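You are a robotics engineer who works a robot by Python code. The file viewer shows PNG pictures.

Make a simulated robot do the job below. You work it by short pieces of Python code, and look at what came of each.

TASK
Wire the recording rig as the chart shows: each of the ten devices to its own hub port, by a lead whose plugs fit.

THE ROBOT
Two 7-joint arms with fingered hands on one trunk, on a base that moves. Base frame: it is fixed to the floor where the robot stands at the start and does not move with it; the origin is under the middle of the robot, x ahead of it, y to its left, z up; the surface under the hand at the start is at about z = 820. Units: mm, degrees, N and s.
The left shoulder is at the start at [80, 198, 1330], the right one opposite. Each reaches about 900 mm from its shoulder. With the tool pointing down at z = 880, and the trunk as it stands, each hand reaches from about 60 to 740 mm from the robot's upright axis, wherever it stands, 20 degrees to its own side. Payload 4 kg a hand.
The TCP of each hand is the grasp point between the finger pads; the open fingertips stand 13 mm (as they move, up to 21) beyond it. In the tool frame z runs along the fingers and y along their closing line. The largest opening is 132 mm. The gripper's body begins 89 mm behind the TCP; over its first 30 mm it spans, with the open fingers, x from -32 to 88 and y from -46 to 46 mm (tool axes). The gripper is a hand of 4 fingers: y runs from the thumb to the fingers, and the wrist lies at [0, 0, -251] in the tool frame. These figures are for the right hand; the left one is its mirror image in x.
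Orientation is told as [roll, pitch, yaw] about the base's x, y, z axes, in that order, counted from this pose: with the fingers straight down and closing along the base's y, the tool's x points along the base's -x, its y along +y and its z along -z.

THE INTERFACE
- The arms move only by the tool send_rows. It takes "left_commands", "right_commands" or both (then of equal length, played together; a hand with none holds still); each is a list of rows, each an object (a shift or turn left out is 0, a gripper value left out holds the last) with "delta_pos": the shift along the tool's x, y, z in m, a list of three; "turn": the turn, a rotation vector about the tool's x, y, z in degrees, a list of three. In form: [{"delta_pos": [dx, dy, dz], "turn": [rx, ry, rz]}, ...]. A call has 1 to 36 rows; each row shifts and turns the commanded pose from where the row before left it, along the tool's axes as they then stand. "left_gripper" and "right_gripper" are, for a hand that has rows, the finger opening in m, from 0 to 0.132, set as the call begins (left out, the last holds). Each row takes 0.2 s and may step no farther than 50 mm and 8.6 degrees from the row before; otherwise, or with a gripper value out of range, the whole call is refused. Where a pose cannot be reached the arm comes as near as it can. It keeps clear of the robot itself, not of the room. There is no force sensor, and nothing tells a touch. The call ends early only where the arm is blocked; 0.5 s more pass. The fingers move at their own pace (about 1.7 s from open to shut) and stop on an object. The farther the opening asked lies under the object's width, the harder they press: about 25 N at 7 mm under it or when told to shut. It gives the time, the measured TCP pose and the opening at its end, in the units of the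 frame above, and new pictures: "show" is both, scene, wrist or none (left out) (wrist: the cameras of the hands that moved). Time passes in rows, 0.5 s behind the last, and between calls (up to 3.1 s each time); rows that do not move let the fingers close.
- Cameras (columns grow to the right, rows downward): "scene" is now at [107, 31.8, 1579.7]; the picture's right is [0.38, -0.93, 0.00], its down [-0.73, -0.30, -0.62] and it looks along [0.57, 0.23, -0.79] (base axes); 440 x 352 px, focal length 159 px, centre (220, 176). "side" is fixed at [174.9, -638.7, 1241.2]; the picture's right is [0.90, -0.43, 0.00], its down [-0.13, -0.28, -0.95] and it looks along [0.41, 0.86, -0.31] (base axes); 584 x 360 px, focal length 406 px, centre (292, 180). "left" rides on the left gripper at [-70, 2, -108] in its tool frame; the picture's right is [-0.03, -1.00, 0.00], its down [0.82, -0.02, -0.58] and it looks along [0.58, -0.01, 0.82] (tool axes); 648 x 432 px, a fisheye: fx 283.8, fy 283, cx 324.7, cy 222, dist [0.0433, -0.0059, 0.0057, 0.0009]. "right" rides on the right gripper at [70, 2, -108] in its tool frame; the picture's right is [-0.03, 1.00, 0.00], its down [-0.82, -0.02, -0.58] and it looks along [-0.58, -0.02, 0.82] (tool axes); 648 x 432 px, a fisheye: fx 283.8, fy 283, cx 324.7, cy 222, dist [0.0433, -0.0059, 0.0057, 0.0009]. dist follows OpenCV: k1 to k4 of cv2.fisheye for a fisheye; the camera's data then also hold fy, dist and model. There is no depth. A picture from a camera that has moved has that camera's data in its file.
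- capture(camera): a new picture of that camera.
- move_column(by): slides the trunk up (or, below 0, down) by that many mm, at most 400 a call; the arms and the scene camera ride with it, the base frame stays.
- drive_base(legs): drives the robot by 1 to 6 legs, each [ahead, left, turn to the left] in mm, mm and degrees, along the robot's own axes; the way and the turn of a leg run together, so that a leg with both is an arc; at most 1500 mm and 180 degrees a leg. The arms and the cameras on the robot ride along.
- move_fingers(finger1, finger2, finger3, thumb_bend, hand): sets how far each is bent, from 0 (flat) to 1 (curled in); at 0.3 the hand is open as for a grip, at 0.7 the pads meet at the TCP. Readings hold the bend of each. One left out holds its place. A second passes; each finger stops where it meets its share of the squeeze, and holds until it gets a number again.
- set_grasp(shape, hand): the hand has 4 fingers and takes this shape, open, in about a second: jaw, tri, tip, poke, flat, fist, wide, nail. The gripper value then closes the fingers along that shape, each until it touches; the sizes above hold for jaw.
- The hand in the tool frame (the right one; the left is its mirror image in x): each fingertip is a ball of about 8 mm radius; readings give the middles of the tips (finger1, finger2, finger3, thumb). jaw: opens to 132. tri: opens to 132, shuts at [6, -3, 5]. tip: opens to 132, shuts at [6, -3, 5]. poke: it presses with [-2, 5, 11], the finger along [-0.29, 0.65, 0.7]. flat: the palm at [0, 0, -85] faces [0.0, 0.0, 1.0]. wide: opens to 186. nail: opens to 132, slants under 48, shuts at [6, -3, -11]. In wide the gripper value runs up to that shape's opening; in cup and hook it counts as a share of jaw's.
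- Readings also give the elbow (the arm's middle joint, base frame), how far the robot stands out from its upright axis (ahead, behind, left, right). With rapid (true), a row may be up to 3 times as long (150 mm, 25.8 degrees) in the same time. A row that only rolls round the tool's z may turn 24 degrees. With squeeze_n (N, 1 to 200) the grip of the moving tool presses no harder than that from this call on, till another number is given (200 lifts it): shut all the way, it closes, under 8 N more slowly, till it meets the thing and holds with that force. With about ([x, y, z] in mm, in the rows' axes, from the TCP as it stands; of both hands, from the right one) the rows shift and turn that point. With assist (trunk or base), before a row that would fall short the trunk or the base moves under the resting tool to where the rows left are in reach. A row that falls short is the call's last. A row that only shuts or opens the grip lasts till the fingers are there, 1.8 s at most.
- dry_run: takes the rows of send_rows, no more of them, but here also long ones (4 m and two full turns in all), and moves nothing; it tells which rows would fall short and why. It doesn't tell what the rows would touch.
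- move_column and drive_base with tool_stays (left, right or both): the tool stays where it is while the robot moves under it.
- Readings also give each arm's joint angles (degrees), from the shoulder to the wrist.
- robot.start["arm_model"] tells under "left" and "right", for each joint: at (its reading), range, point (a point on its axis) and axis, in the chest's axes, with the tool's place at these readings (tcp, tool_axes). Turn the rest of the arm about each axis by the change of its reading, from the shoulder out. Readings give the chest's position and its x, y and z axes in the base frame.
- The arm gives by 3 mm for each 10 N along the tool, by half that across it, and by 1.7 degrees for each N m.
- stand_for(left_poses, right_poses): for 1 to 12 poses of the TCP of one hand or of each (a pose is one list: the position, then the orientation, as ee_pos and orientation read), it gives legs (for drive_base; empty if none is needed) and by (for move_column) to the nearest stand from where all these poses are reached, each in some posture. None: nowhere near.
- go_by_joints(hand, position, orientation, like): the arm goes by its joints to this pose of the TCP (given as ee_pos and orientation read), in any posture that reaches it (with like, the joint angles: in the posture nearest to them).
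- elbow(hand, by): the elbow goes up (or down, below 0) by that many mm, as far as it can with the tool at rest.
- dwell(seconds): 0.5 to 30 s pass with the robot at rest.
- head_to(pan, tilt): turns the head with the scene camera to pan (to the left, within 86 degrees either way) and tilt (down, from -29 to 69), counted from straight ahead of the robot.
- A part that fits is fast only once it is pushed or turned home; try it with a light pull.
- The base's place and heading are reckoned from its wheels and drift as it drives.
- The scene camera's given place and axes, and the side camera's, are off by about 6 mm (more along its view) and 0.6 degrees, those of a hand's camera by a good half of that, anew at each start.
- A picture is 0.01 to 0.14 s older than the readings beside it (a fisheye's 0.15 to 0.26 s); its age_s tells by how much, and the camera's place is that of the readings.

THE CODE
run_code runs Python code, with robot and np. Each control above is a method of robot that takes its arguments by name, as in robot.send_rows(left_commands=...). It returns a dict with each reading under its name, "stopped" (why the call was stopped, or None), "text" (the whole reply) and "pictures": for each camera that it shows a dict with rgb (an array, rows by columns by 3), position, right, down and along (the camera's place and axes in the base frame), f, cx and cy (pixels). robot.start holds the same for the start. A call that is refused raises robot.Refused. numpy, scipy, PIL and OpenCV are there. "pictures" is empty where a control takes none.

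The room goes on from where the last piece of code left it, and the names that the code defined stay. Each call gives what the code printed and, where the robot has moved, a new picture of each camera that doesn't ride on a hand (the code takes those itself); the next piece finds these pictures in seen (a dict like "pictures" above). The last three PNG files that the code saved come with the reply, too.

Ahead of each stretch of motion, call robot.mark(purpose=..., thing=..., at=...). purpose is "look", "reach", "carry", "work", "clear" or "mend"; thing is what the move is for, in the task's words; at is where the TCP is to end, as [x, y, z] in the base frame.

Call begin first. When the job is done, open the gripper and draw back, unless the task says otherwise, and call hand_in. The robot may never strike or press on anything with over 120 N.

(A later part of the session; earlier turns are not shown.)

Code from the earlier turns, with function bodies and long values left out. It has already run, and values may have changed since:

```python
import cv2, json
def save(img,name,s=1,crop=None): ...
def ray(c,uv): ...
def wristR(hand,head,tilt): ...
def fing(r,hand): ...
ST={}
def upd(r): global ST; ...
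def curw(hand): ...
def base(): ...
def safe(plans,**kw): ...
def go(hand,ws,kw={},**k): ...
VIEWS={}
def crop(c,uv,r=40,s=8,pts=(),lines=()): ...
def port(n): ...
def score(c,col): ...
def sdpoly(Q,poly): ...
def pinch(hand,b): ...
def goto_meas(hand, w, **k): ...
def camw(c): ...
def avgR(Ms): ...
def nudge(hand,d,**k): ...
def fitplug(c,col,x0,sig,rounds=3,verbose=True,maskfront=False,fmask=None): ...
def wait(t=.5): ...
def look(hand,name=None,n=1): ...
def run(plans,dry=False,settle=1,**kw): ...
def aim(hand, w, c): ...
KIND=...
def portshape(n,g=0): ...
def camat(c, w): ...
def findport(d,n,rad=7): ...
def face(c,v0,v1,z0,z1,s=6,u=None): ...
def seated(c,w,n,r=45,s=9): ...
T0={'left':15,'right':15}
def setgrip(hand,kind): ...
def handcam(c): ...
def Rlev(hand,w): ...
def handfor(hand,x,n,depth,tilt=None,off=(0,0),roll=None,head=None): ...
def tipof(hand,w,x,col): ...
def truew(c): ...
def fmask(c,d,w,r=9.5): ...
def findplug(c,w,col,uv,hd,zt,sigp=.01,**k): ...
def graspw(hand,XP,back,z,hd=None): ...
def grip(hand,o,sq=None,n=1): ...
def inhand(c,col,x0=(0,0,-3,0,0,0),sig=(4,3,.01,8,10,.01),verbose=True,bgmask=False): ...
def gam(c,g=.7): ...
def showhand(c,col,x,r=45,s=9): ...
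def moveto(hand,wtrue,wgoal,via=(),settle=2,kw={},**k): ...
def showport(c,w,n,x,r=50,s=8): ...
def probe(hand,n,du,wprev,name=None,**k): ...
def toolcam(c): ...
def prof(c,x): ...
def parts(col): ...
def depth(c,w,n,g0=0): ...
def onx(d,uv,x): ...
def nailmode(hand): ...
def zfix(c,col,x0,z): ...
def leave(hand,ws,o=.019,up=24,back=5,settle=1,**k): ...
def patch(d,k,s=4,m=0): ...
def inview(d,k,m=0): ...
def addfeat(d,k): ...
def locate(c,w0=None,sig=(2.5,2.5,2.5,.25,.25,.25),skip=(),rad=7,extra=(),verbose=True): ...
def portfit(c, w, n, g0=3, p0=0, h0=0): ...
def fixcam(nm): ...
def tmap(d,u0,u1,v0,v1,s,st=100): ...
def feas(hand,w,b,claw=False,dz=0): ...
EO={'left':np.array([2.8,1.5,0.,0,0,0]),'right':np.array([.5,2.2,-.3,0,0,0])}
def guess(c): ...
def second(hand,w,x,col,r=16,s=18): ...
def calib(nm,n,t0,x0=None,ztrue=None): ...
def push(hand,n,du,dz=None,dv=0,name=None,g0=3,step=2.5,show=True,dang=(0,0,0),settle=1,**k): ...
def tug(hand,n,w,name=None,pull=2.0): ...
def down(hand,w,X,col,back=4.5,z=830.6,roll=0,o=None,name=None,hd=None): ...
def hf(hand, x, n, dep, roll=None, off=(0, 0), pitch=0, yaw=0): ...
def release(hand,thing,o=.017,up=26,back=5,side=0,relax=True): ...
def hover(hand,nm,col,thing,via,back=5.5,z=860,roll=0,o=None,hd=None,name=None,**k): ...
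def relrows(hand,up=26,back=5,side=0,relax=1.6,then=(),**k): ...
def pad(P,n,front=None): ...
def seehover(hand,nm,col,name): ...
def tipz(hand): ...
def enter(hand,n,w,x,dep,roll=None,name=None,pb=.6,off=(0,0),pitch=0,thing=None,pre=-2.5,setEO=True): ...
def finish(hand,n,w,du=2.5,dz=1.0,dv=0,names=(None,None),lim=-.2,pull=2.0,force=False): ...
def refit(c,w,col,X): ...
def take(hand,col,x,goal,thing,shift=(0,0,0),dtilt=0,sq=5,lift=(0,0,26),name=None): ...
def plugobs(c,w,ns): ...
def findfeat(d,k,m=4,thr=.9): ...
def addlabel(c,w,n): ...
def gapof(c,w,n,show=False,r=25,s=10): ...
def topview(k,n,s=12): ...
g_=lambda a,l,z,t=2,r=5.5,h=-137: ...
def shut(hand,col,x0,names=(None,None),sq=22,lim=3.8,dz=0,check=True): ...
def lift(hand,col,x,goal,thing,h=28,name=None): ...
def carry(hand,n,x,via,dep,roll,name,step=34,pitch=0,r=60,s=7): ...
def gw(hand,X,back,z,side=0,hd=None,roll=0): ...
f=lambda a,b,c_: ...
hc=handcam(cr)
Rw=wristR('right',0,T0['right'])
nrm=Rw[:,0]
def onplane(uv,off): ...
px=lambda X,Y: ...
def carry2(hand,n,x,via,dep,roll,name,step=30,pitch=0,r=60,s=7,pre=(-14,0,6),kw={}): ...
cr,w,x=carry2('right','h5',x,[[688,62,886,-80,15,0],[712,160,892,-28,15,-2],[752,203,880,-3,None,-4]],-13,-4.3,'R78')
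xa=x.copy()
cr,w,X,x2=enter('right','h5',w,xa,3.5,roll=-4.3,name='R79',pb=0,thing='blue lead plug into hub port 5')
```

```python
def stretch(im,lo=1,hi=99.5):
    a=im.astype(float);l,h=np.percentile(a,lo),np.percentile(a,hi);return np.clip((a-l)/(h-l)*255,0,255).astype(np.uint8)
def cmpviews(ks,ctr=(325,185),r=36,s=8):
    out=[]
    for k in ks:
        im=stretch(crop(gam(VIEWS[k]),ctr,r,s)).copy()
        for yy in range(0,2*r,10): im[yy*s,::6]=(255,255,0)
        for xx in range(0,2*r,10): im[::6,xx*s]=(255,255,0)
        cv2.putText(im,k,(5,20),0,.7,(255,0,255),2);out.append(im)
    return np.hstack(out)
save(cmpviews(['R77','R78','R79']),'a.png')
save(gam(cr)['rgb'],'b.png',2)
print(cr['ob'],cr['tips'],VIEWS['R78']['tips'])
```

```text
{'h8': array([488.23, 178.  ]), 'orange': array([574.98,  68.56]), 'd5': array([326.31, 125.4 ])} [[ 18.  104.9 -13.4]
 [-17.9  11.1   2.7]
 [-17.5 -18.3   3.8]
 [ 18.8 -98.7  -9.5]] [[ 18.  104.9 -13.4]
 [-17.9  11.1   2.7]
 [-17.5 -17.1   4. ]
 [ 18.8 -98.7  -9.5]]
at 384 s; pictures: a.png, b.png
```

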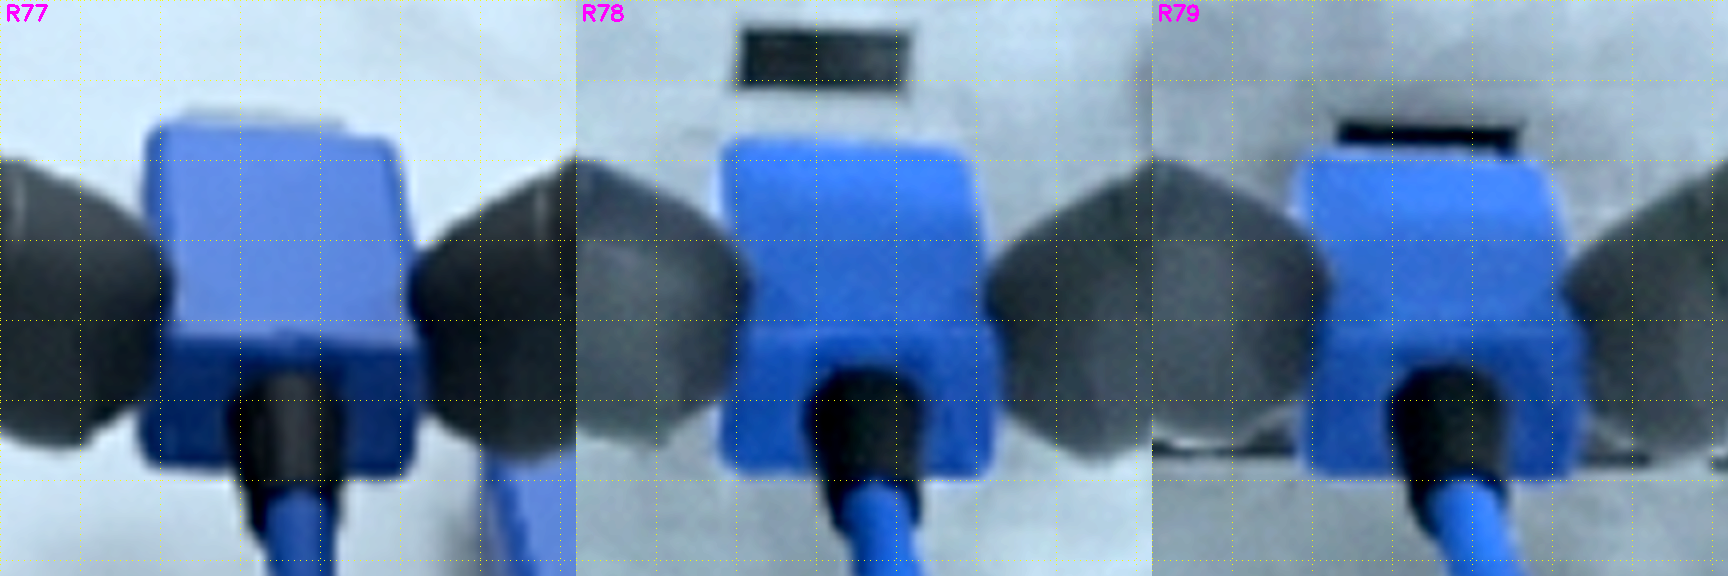

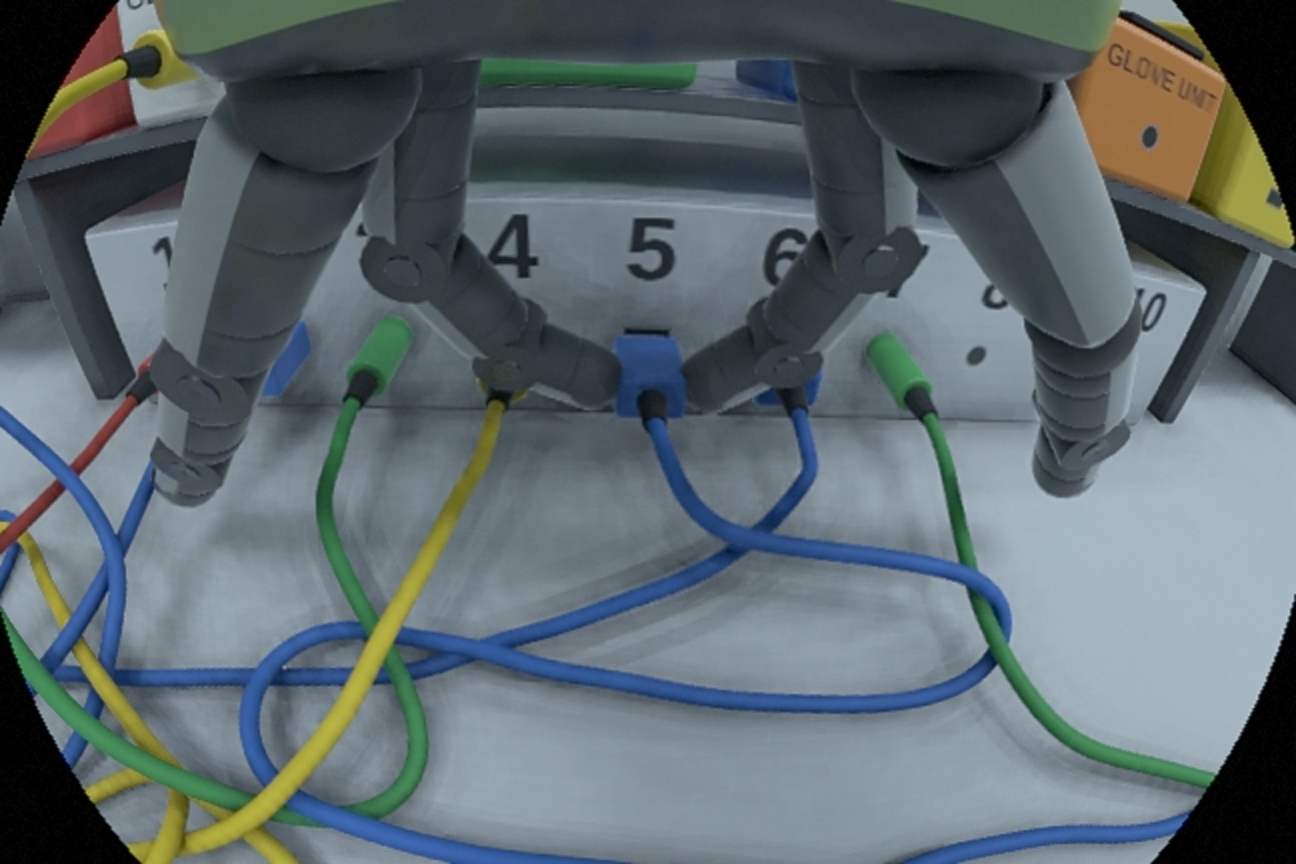

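```python
w0=curw('right');w_=w.copy()
safe({'right':w0+np.array([[.2,-.8,1.3,0,0,0],[1.6,-.8,1.4,0,0,0],[3.2,-.8,1.4,0,0,0]])},settle=1)
cr=look('right','R80');w=locate(cr,guess(cr),skip=['h5']);X=portfit(cr,w,'h5',3);print('moved',(w-w_)[:3],'give',(w-curw('right')-EO['right'])[:3]);fing(ST,'right')
save(cmpviews(['R78','R79','R80']),'a.png')
```

```text
right t 385.1 w [801.99 208.71 852.86  -1.46  17.55  -4.1 ] err [-0.03 -0.72 -1.53  0.02 -0.38  0.1 ] q [-22  26  15  60 137 103  80]
loc [805.08 211.21 853.01  -1.51  17.66  -4.1 ] +- [0.63 0.17 0.3 ] vs read [-2.2   1.37 -0.11] h8:0.1 orange:0.1 d5:0.1
h5 gap 5.1 off [ 0.36 -0.03] yaw,pitch,roll [ 1.2 -3.4  1.5]
moved [ 2.01 -0.4   1.6 ] give [-1.93  1.06 -0.67]
right fingers 187.0 [0.0, 0.7, 0.64, 0.3] [[18.0, 104.9, -13.4], [-17.9, 11.1, 2.7], [-17.5, -18.3, 3.8], [18.8, -98.7, -9.5]] None
at 385 s; pictures: scene, side, a.png
```

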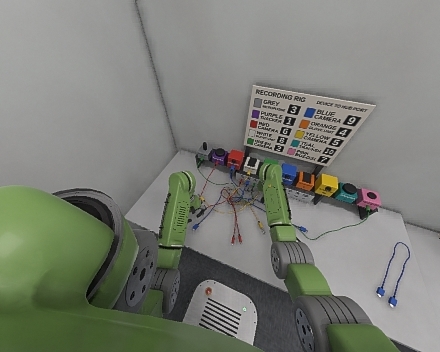

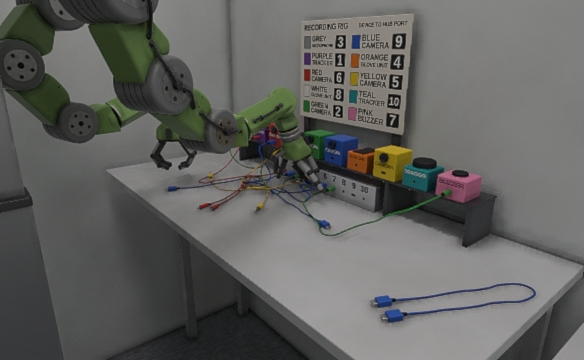

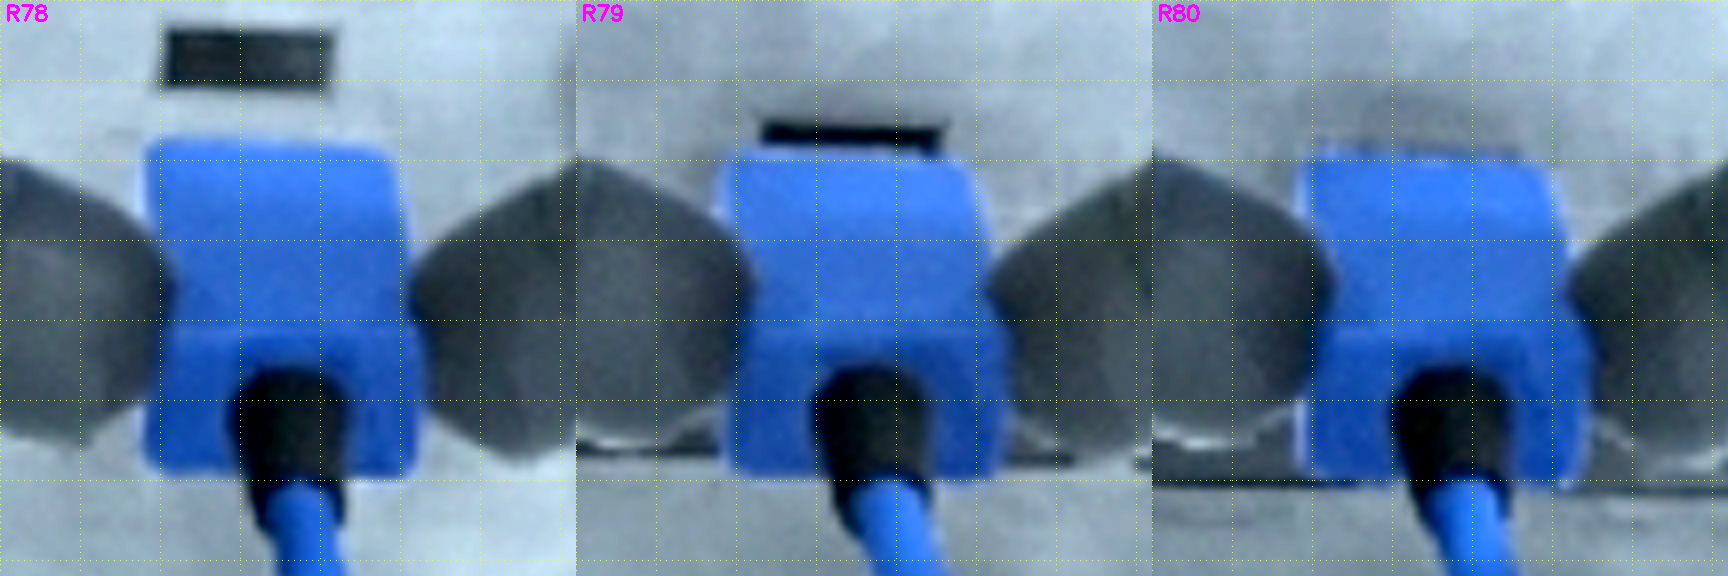

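```python
w_=w.copy()
cr,w,X=push('right','h5',4.0,dz=.5,dv=-.3,name='R81',g0=2,step=2,show=False);print('moved',(w-w_)[:3])
save(cmpviews(['R79','R80','R81']),'a.png');save(gam(cr)['rgb'],'b.png',2)
```

```text
right t 386.5 w [804.87 206.98 852.76  -1.46  17.55  -4.1 ] err [-1.16 -2.14 -2.13  0.02 -0.38  0.1 ] q [-22  26  15  59 138 103  80]
h5 gap 3.5 off [-0.01 -0.03] yaw,pitch,roll [ 3.1 -3.5  0.4]
w [807.14 210.28 853.08  -1.26  17.58  -3.99] give [-3.9  0.4 -1.1] ['h8', 'orange', 'd5'] [ 11.1 -18.3]
moved [ 2.06 -0.94  0.06]
at 387 s; pictures: scene, side, a.png, b.png
```

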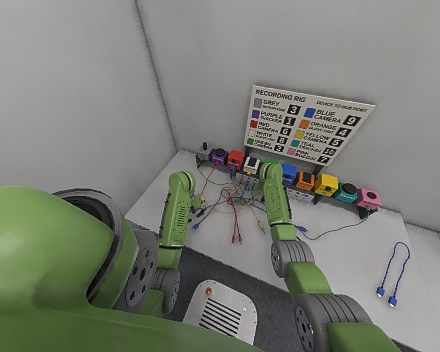

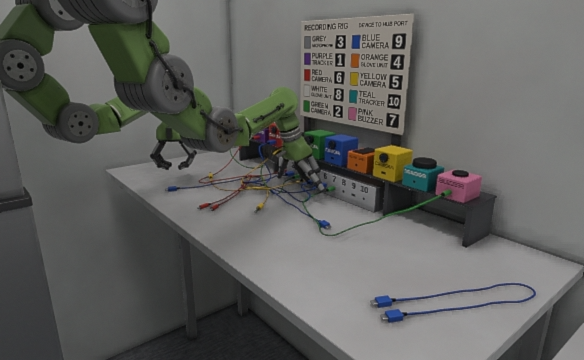

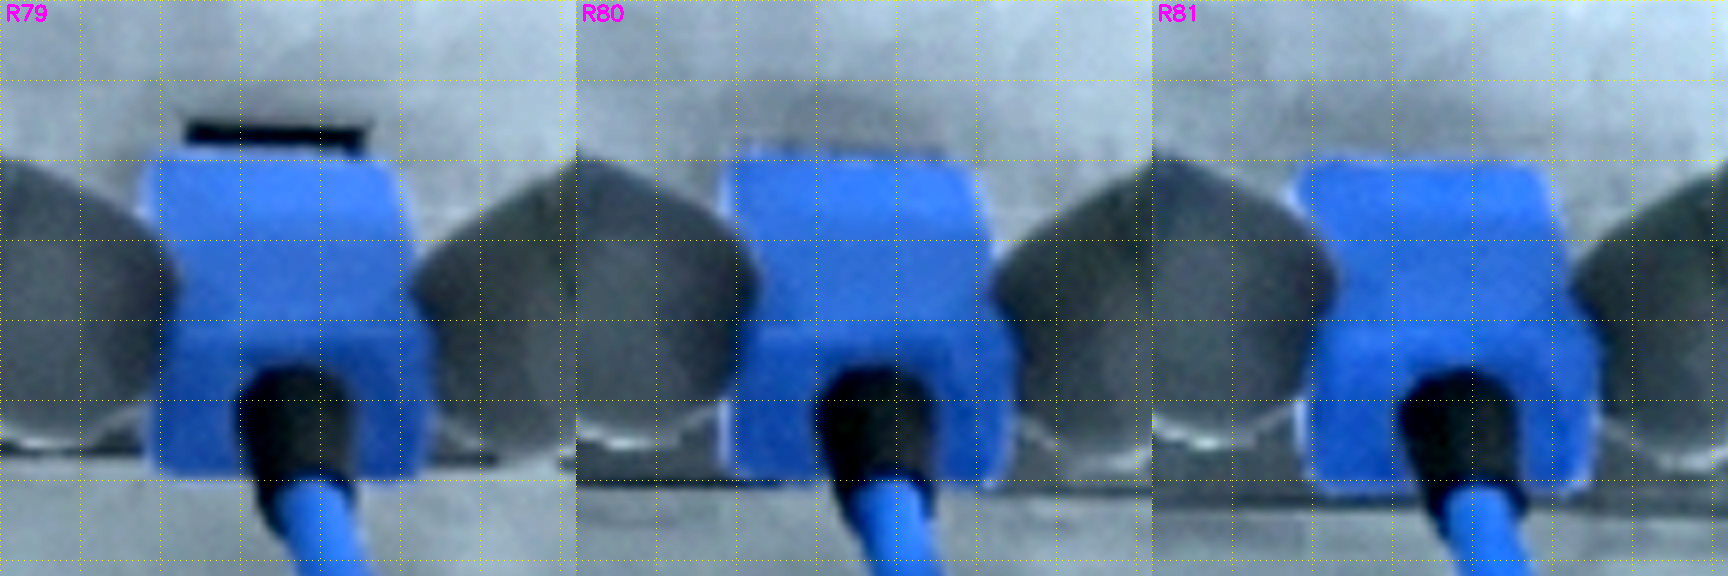

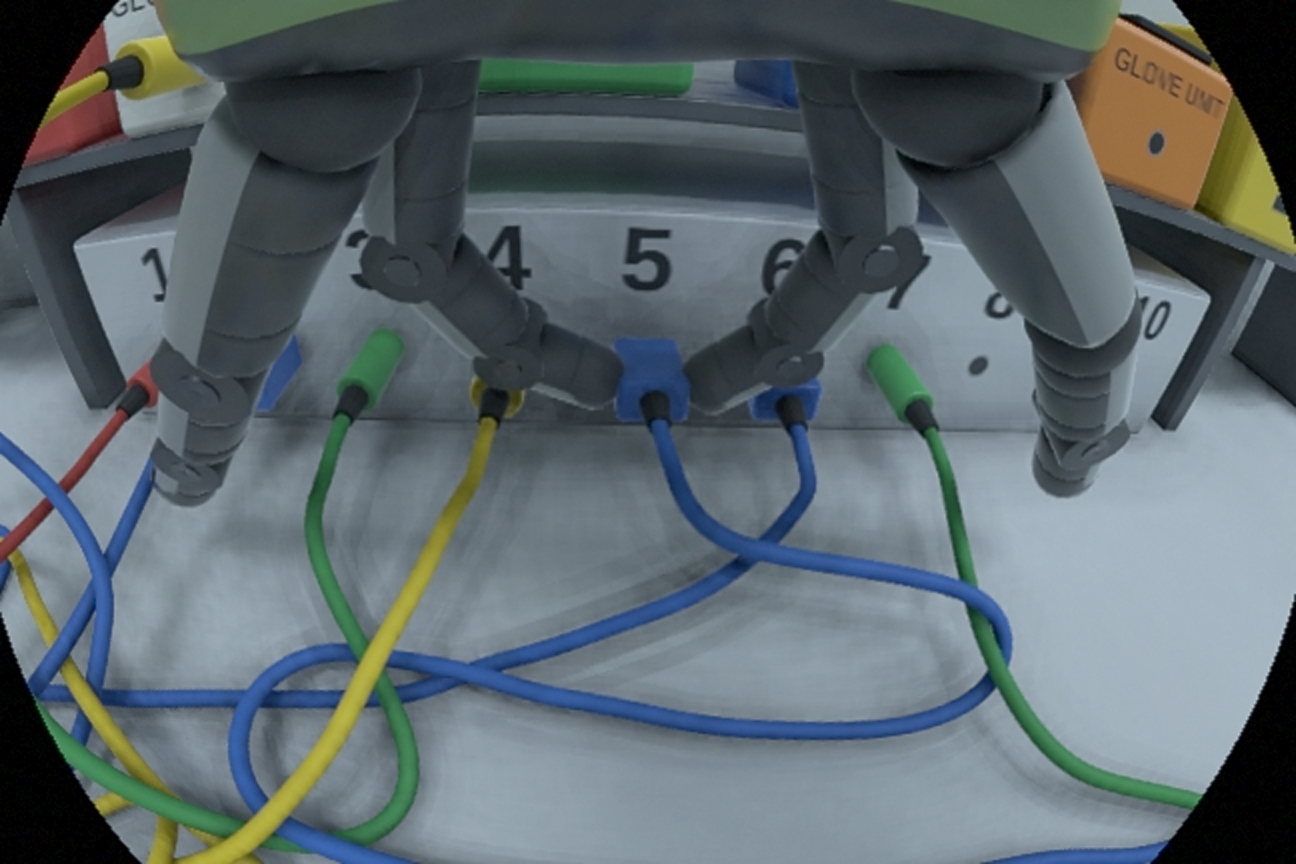

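```python
w_=w.copy()
cr,w,X=push('right','h5',4.0,dz=.2,dv=.7,name='R82',g0=1,step=2,show=False);print('moved',(w-w_)[:3])
save(cmpviews(['R80','R81','R82']),'a.png');save(crop(gam(cr),(325,190),110,6),'b.png')
```

```text
right t 387.8 w [807.36 208.33 852.46  -1.46  17.55  -4.1 ] err [-2.67 -1.49 -2.63  0.02 -0.38  0.1 ] q [-22  27  14  58 138 102  81]
h5 gap 3.0 off [ 0.19 -0.03] yaw,pitch,roll [ 4.  -5.1 -1.2]
w [810.74 210.87 852.68  -1.41  17.6   -4.04] give [-4.3  0.3 -1.7] ['h8', 'orange', 'd5'] [  8.9 -16.6]
moved [ 3.61  0.59 -0.4 ]
at 388 s; pictures: scene, side, a.png, b.png
```

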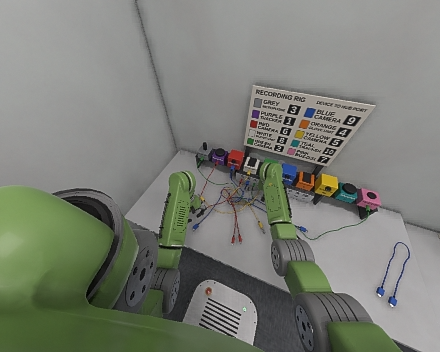

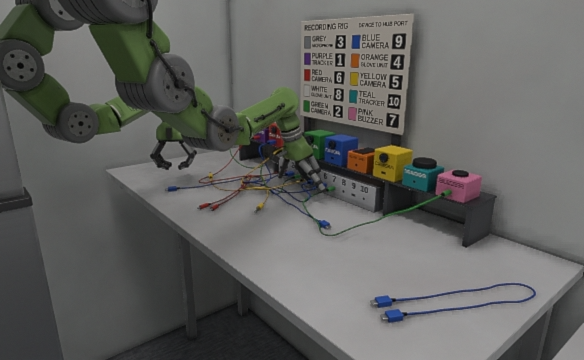

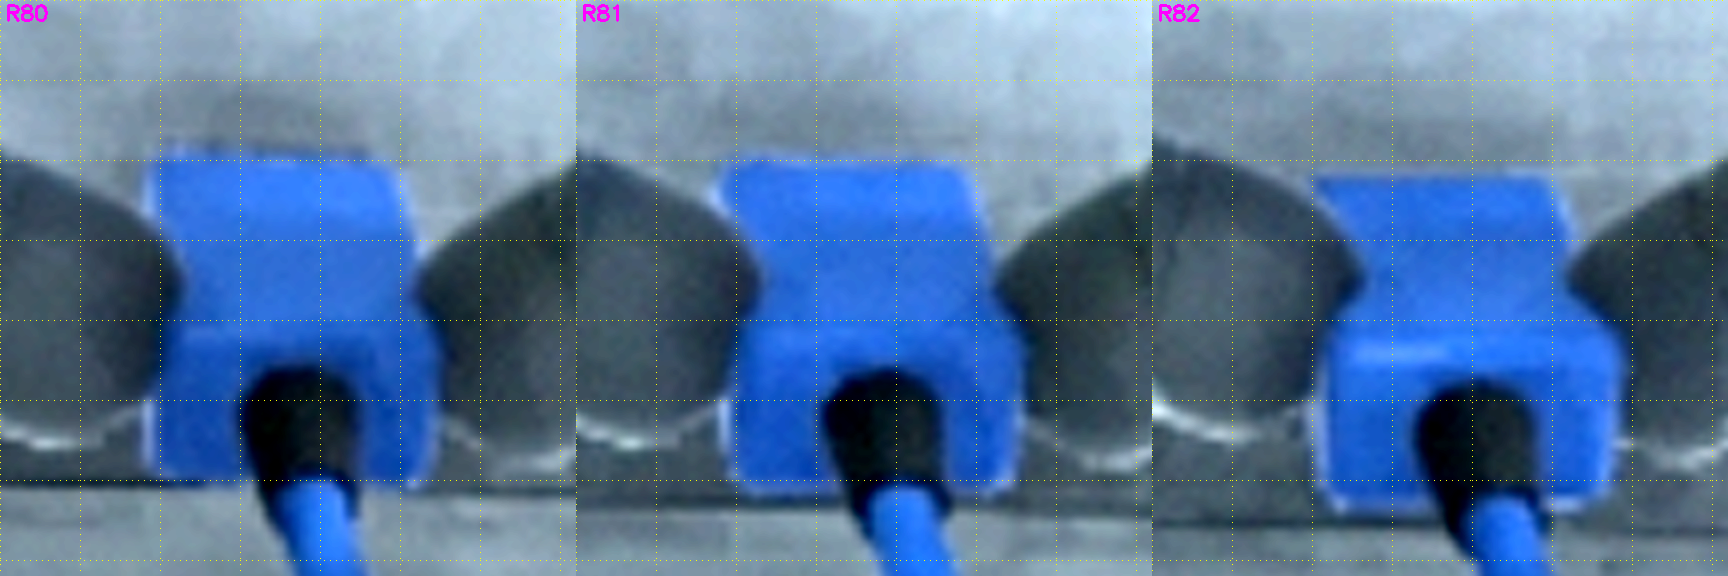

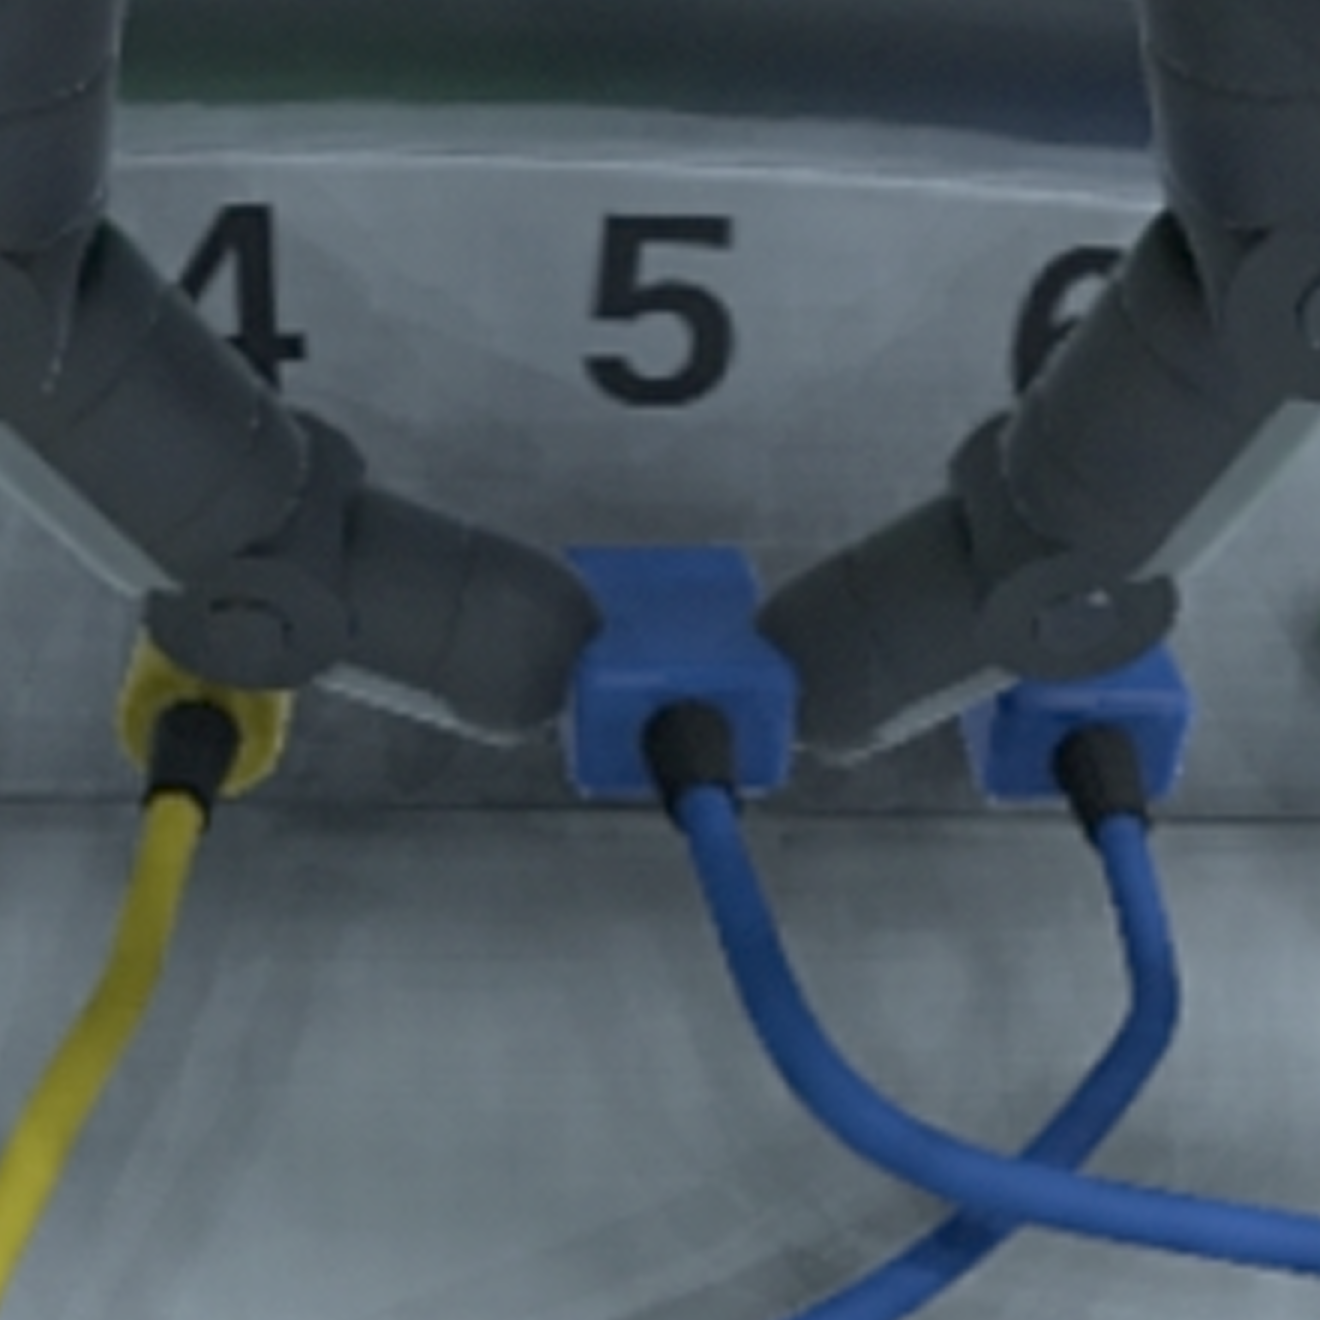

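```python
w0=curw('right')
safe({'right':w0+np.array([[-3.2,0,-.6,0,0,0]])},settle=0)
r=upd(robot.move_fingers(finger2=.66,finger3=.615,hand='right'));fing(r,'right')
cr=look('right','R83');w=locate(cr,guess(cr),skip=['h5']);X=portfit(cr,w,'h5',3);print('e',(w-curw('right'))[:3])
save(cmpviews(['R81','R82','R83']),'a.png');save(crop(gam(cr),(325,190),110,6),'b.png')
```

```text
right t 388.2 w [806.92 208.65 852.09  -1.44  17.64  -4.  ] err [ 0.09 -1.17 -2.39  0.04 -0.28  0.2 ] q [-22  27  14  58 138 102  81]
right fingers 186.3 [0.0, 0.68, 0.63, 0.3] [[18.0, 104.9, -13.4], [-18.0, 13.1, 2.1], [-18.2, -20.4, 4.7], [18.8, -98.7, -9.5]] None
loc [812.13 210.73 851.88  -1.49  17.79  -4.12] +- [0.61 0.16 0.29] vs read [-1.4   0.98 -0.46] h8:0.1 orange:0.1 d5:0.1
h5 gap 2.7 off [-0.42 -0.01] yaw,pitch,roll [ 2.7 -0.7 -1.2]
e [ 5.31  0.9  -2.6 ]
at 390 s; pictures: scene, side, a.png, b.png
```

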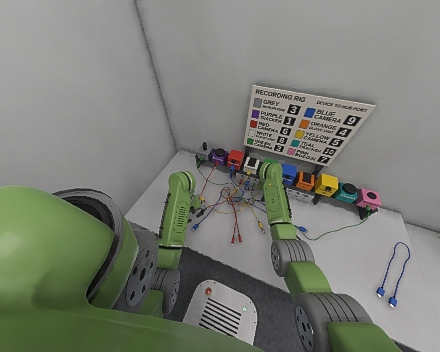

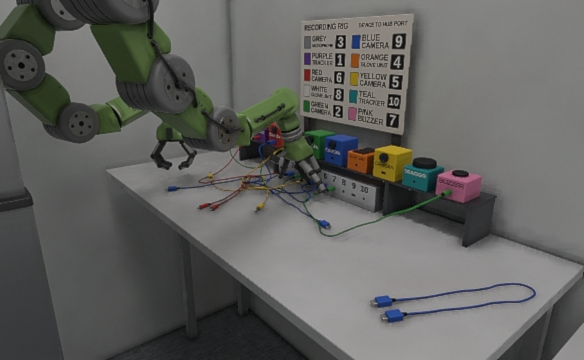

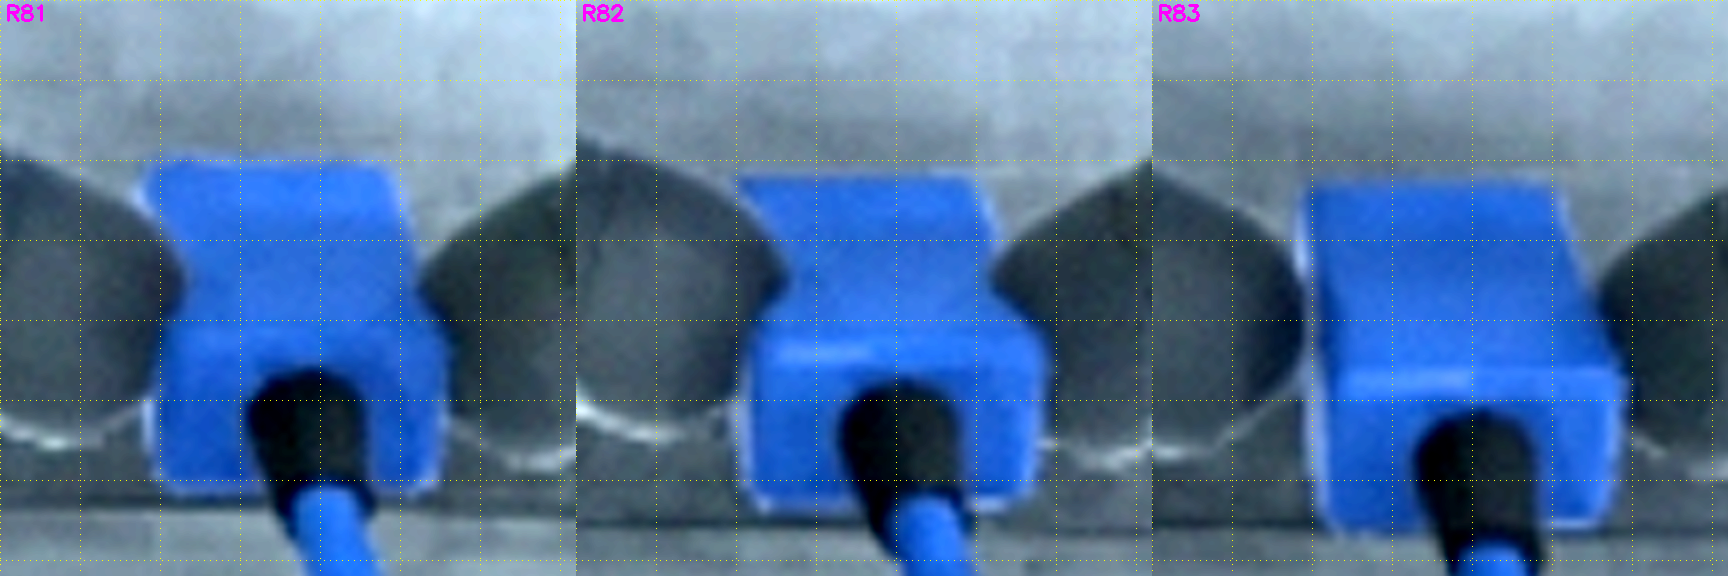

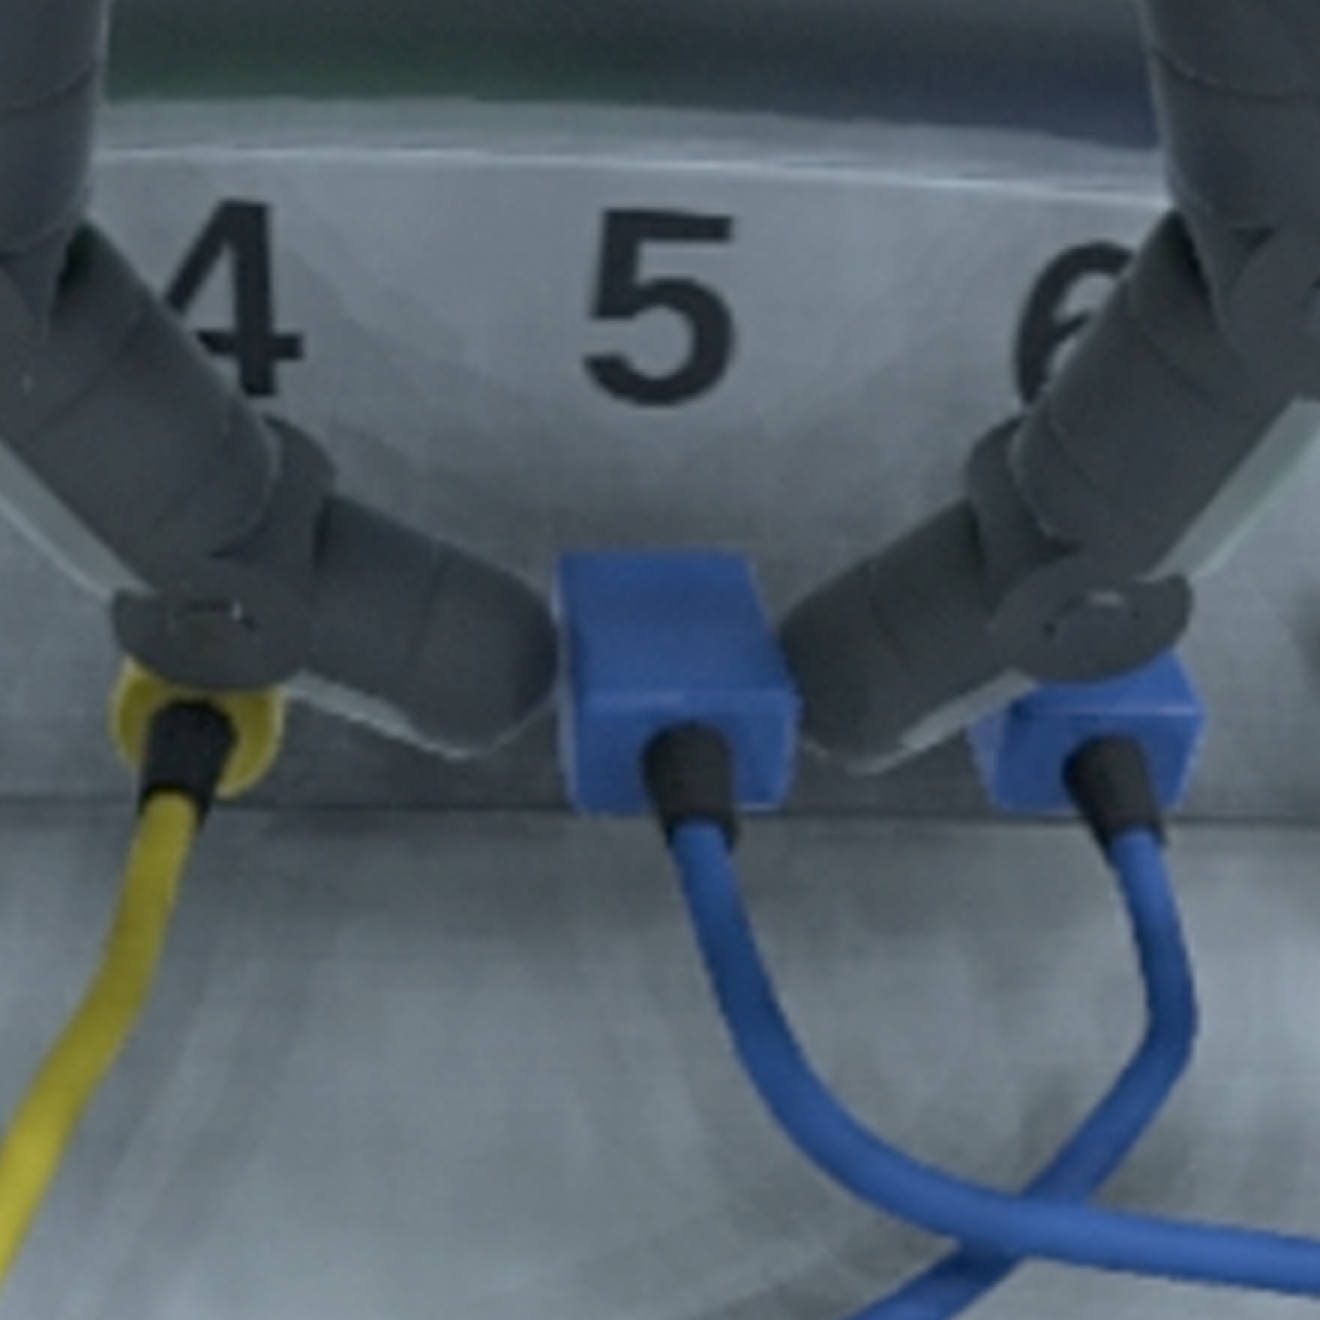

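```python
moveto('right',w,[789.6,207.9,849.0,0,15,0],via=[[806,210.2,853.2,-1.3,17.3,-3.6],[793,209.6,852,-.6,16,-1.6]],step=6,ang=3,settle=2)
cr=look('right','R84');w=locate(cr,guess(cr),skip=['h5']);X=portfit(cr,w,'h5',3);print('e',(w-curw('right'))[:3]);fing(ST,'right')
save(crop(gam(cr),(325,190),110,6),'b.png')
```

```text
right t 391.5 w [785.92 206.47 851.09   0.04  15.2    0.  ] err [ 1.63 -0.52 -0.51  0.03  0.07  0.09] q [-20  22  17  64 141 107  76]
loc [788.46 208.23 850.18  -0.05  15.22   0.02] +- [0.67 0.22 0.38] vs read [-2.11  1.   -0.19] h8:0.1 orange:0.0 d6:0.1
h5 gap 3.0 off [-0.5  0. ] yaw,pitch,roll [ 6.6 -1.5 -2.8]
e [ 4.17  1.23 -1.42]
right fingers 186.3 [0.0, 0.66, 0.61, 0.3] [[18.0, 104.9, -13.4], [-18.4, 15.5, 5.0], [-17.5, -22.7, 4.3], [18.8, -98.7, -9.5]] None
at 392 s; pictures: scene, side, b.png
```

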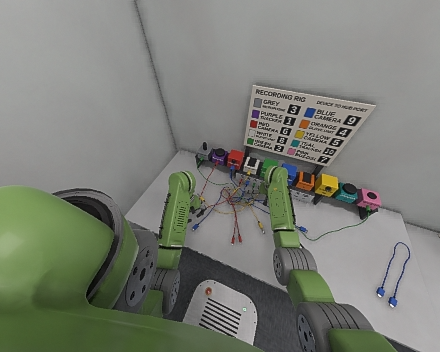

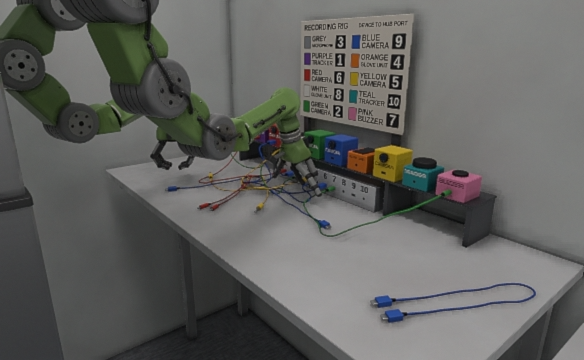

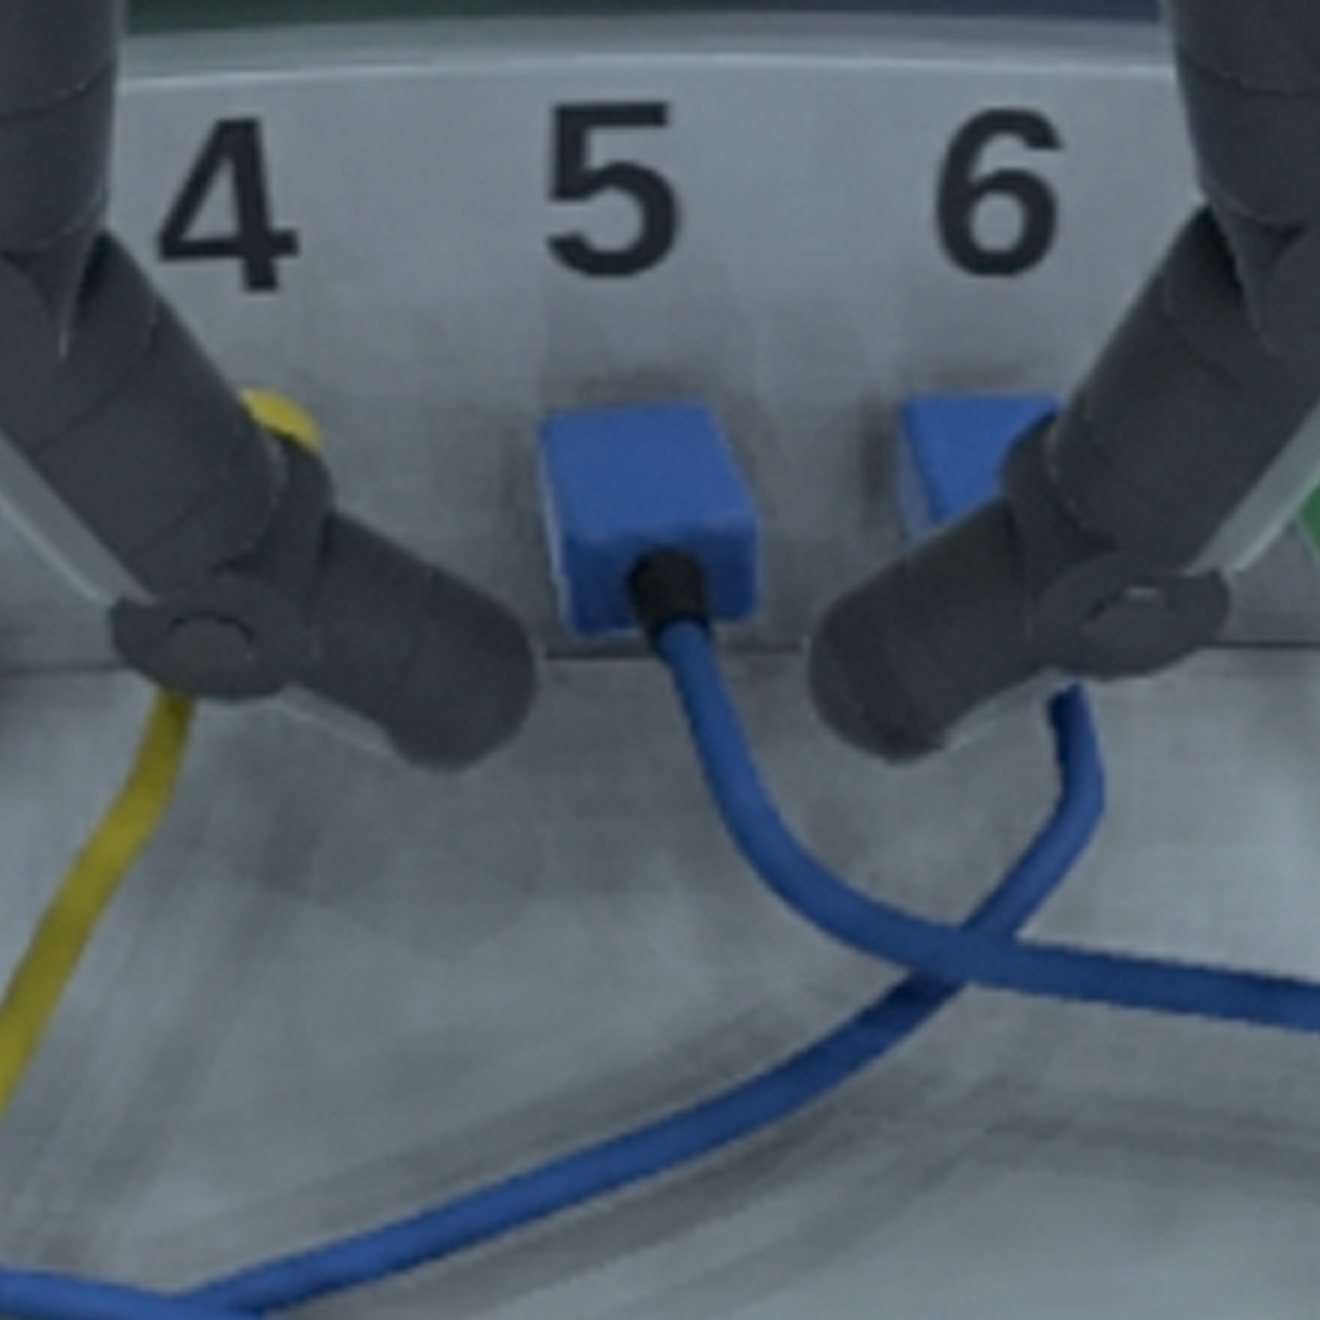

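```python
safe({'right':curw('right')+np.array([[2.6,-.6,-1.0,0,0,0]])},settle=0)
pinch('right',.74)
cr=look('right','R85');w=locate(cr,guess(cr),skip=['h5']);X=portfit(cr,w,'h5',3,h0=3);print('e',(w-curw('right'))[:3])
save(crop(gam(cr),(325,190),110,6),'b.png')
```

```text
right t 392.0 w [788.49 206.46 848.59   0.01  15.2   -0.1 ] err [ 1.6   0.06 -2.01  0.    0.07 -0.01] q [-20  22  17  63 141 106  76]
right fingers 186.3 [0.0, 0.72, 0.67, 0.31] [[18.0, 104.9, -13.4], [-18.0, 4.0, 1.8], [-18.2, -12.7, 4.2], [18.8, -98.7, -9.5]] None
loc [791.13 208.26 849.85  -0.04  15.26  -0.06] +- [0.67 0.36 0.59] vs read [-1.67  1.22  0.67] h8:0.0 orange:0.0
h5 gap 3.0 off [-0.54 -0.02] yaw,pitch,roll [ 5.8 -3.  -1.4]
e [ 4.23  1.86 -0.75]
at 393 s; pictures: scene, side, b.png
```

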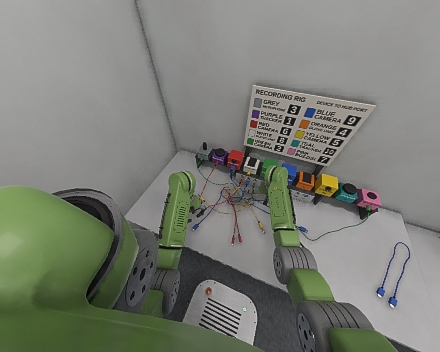

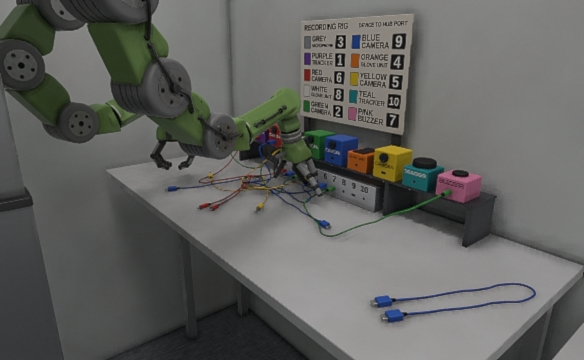

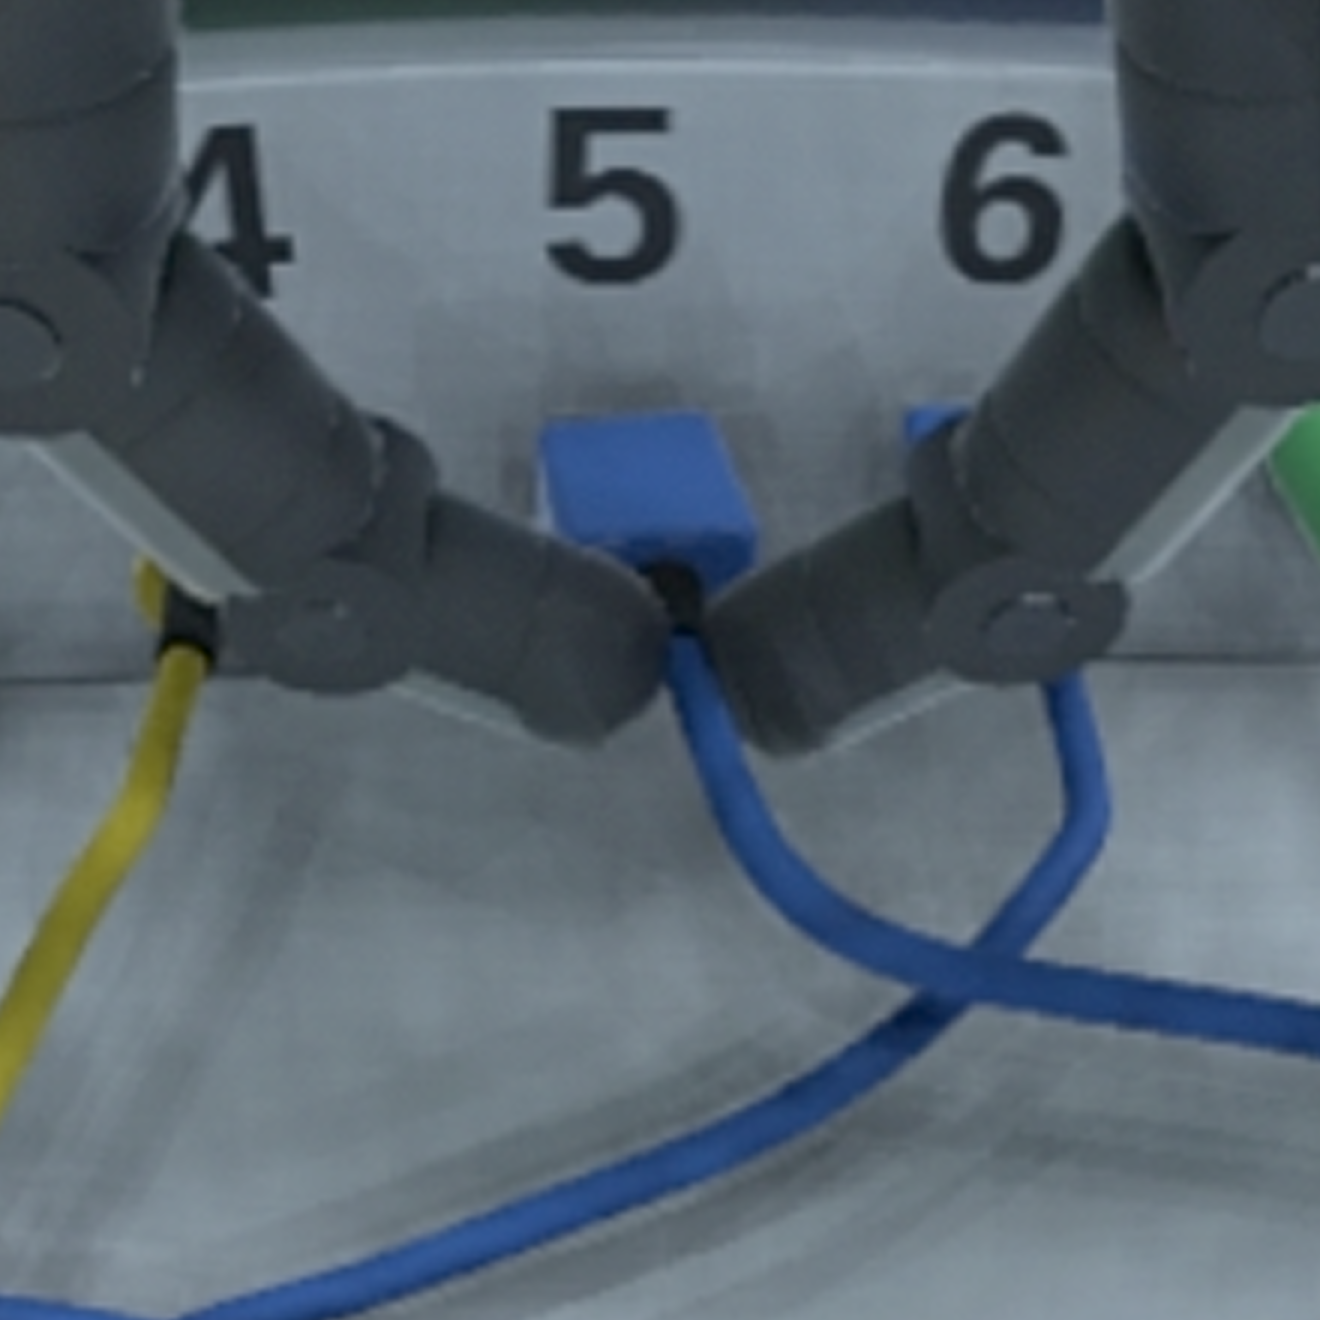

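```python
EO['right'][:3]=(w-curw('right'))[:3]
w0=curw('right');w_=w.copy()
safe({'right':w0+np.array([[.6,2.0,-.5,0,0,0],[2.0,3.8,-.7,0,0,0],[4.5,4.2,-.2,0,0,0],[7.5,4.2,.6,0,0,0]])},settle=1)
cr=look('right','R86');w=locate(cr,guess(cr),skip=['h5']);X=portfit(cr,w,'h5',2);print('moved',(w-w_)[:3],'give',(w-curw('right')-EO['right'])[:3]);fing(ST,'right')
save(crop(gam(cr),(325,190),110,6),'b.png')
```

```text
right t 394.7 w [794.53 209.67 849.96  -0.16  14.8    0.  ] err [ 0.14 -0.93 -1.24 -0.17 -0.33  0.09] q [-20  24  16  61 142 105  77]
loc [795.57 211.98 849.24  -0.24  14.99  -0.04] +- [0.66 0.32 0.55] vs read [-3.12 -0.05 -0.52] h8:0.0 orange:0.0 d10:0.1
h5 gap -0.0 off [-0.33 -0.02] yaw,pitch,roll [ 2.3 -4.  -1.7]
moved [ 4.45  3.73 -0.62] give [-3.05 -0.47 -1.22]
right fingers 186.3 [0.0, 0.72, 0.67, 0.31] [[18.0, 104.9, -13.4], [-18.0, 4.0, 1.8], [-18.2, -12.7, 4.2], [18.8, -98.7, -9.5]] None
at 395 s; pictures: scene, side, b.png
```

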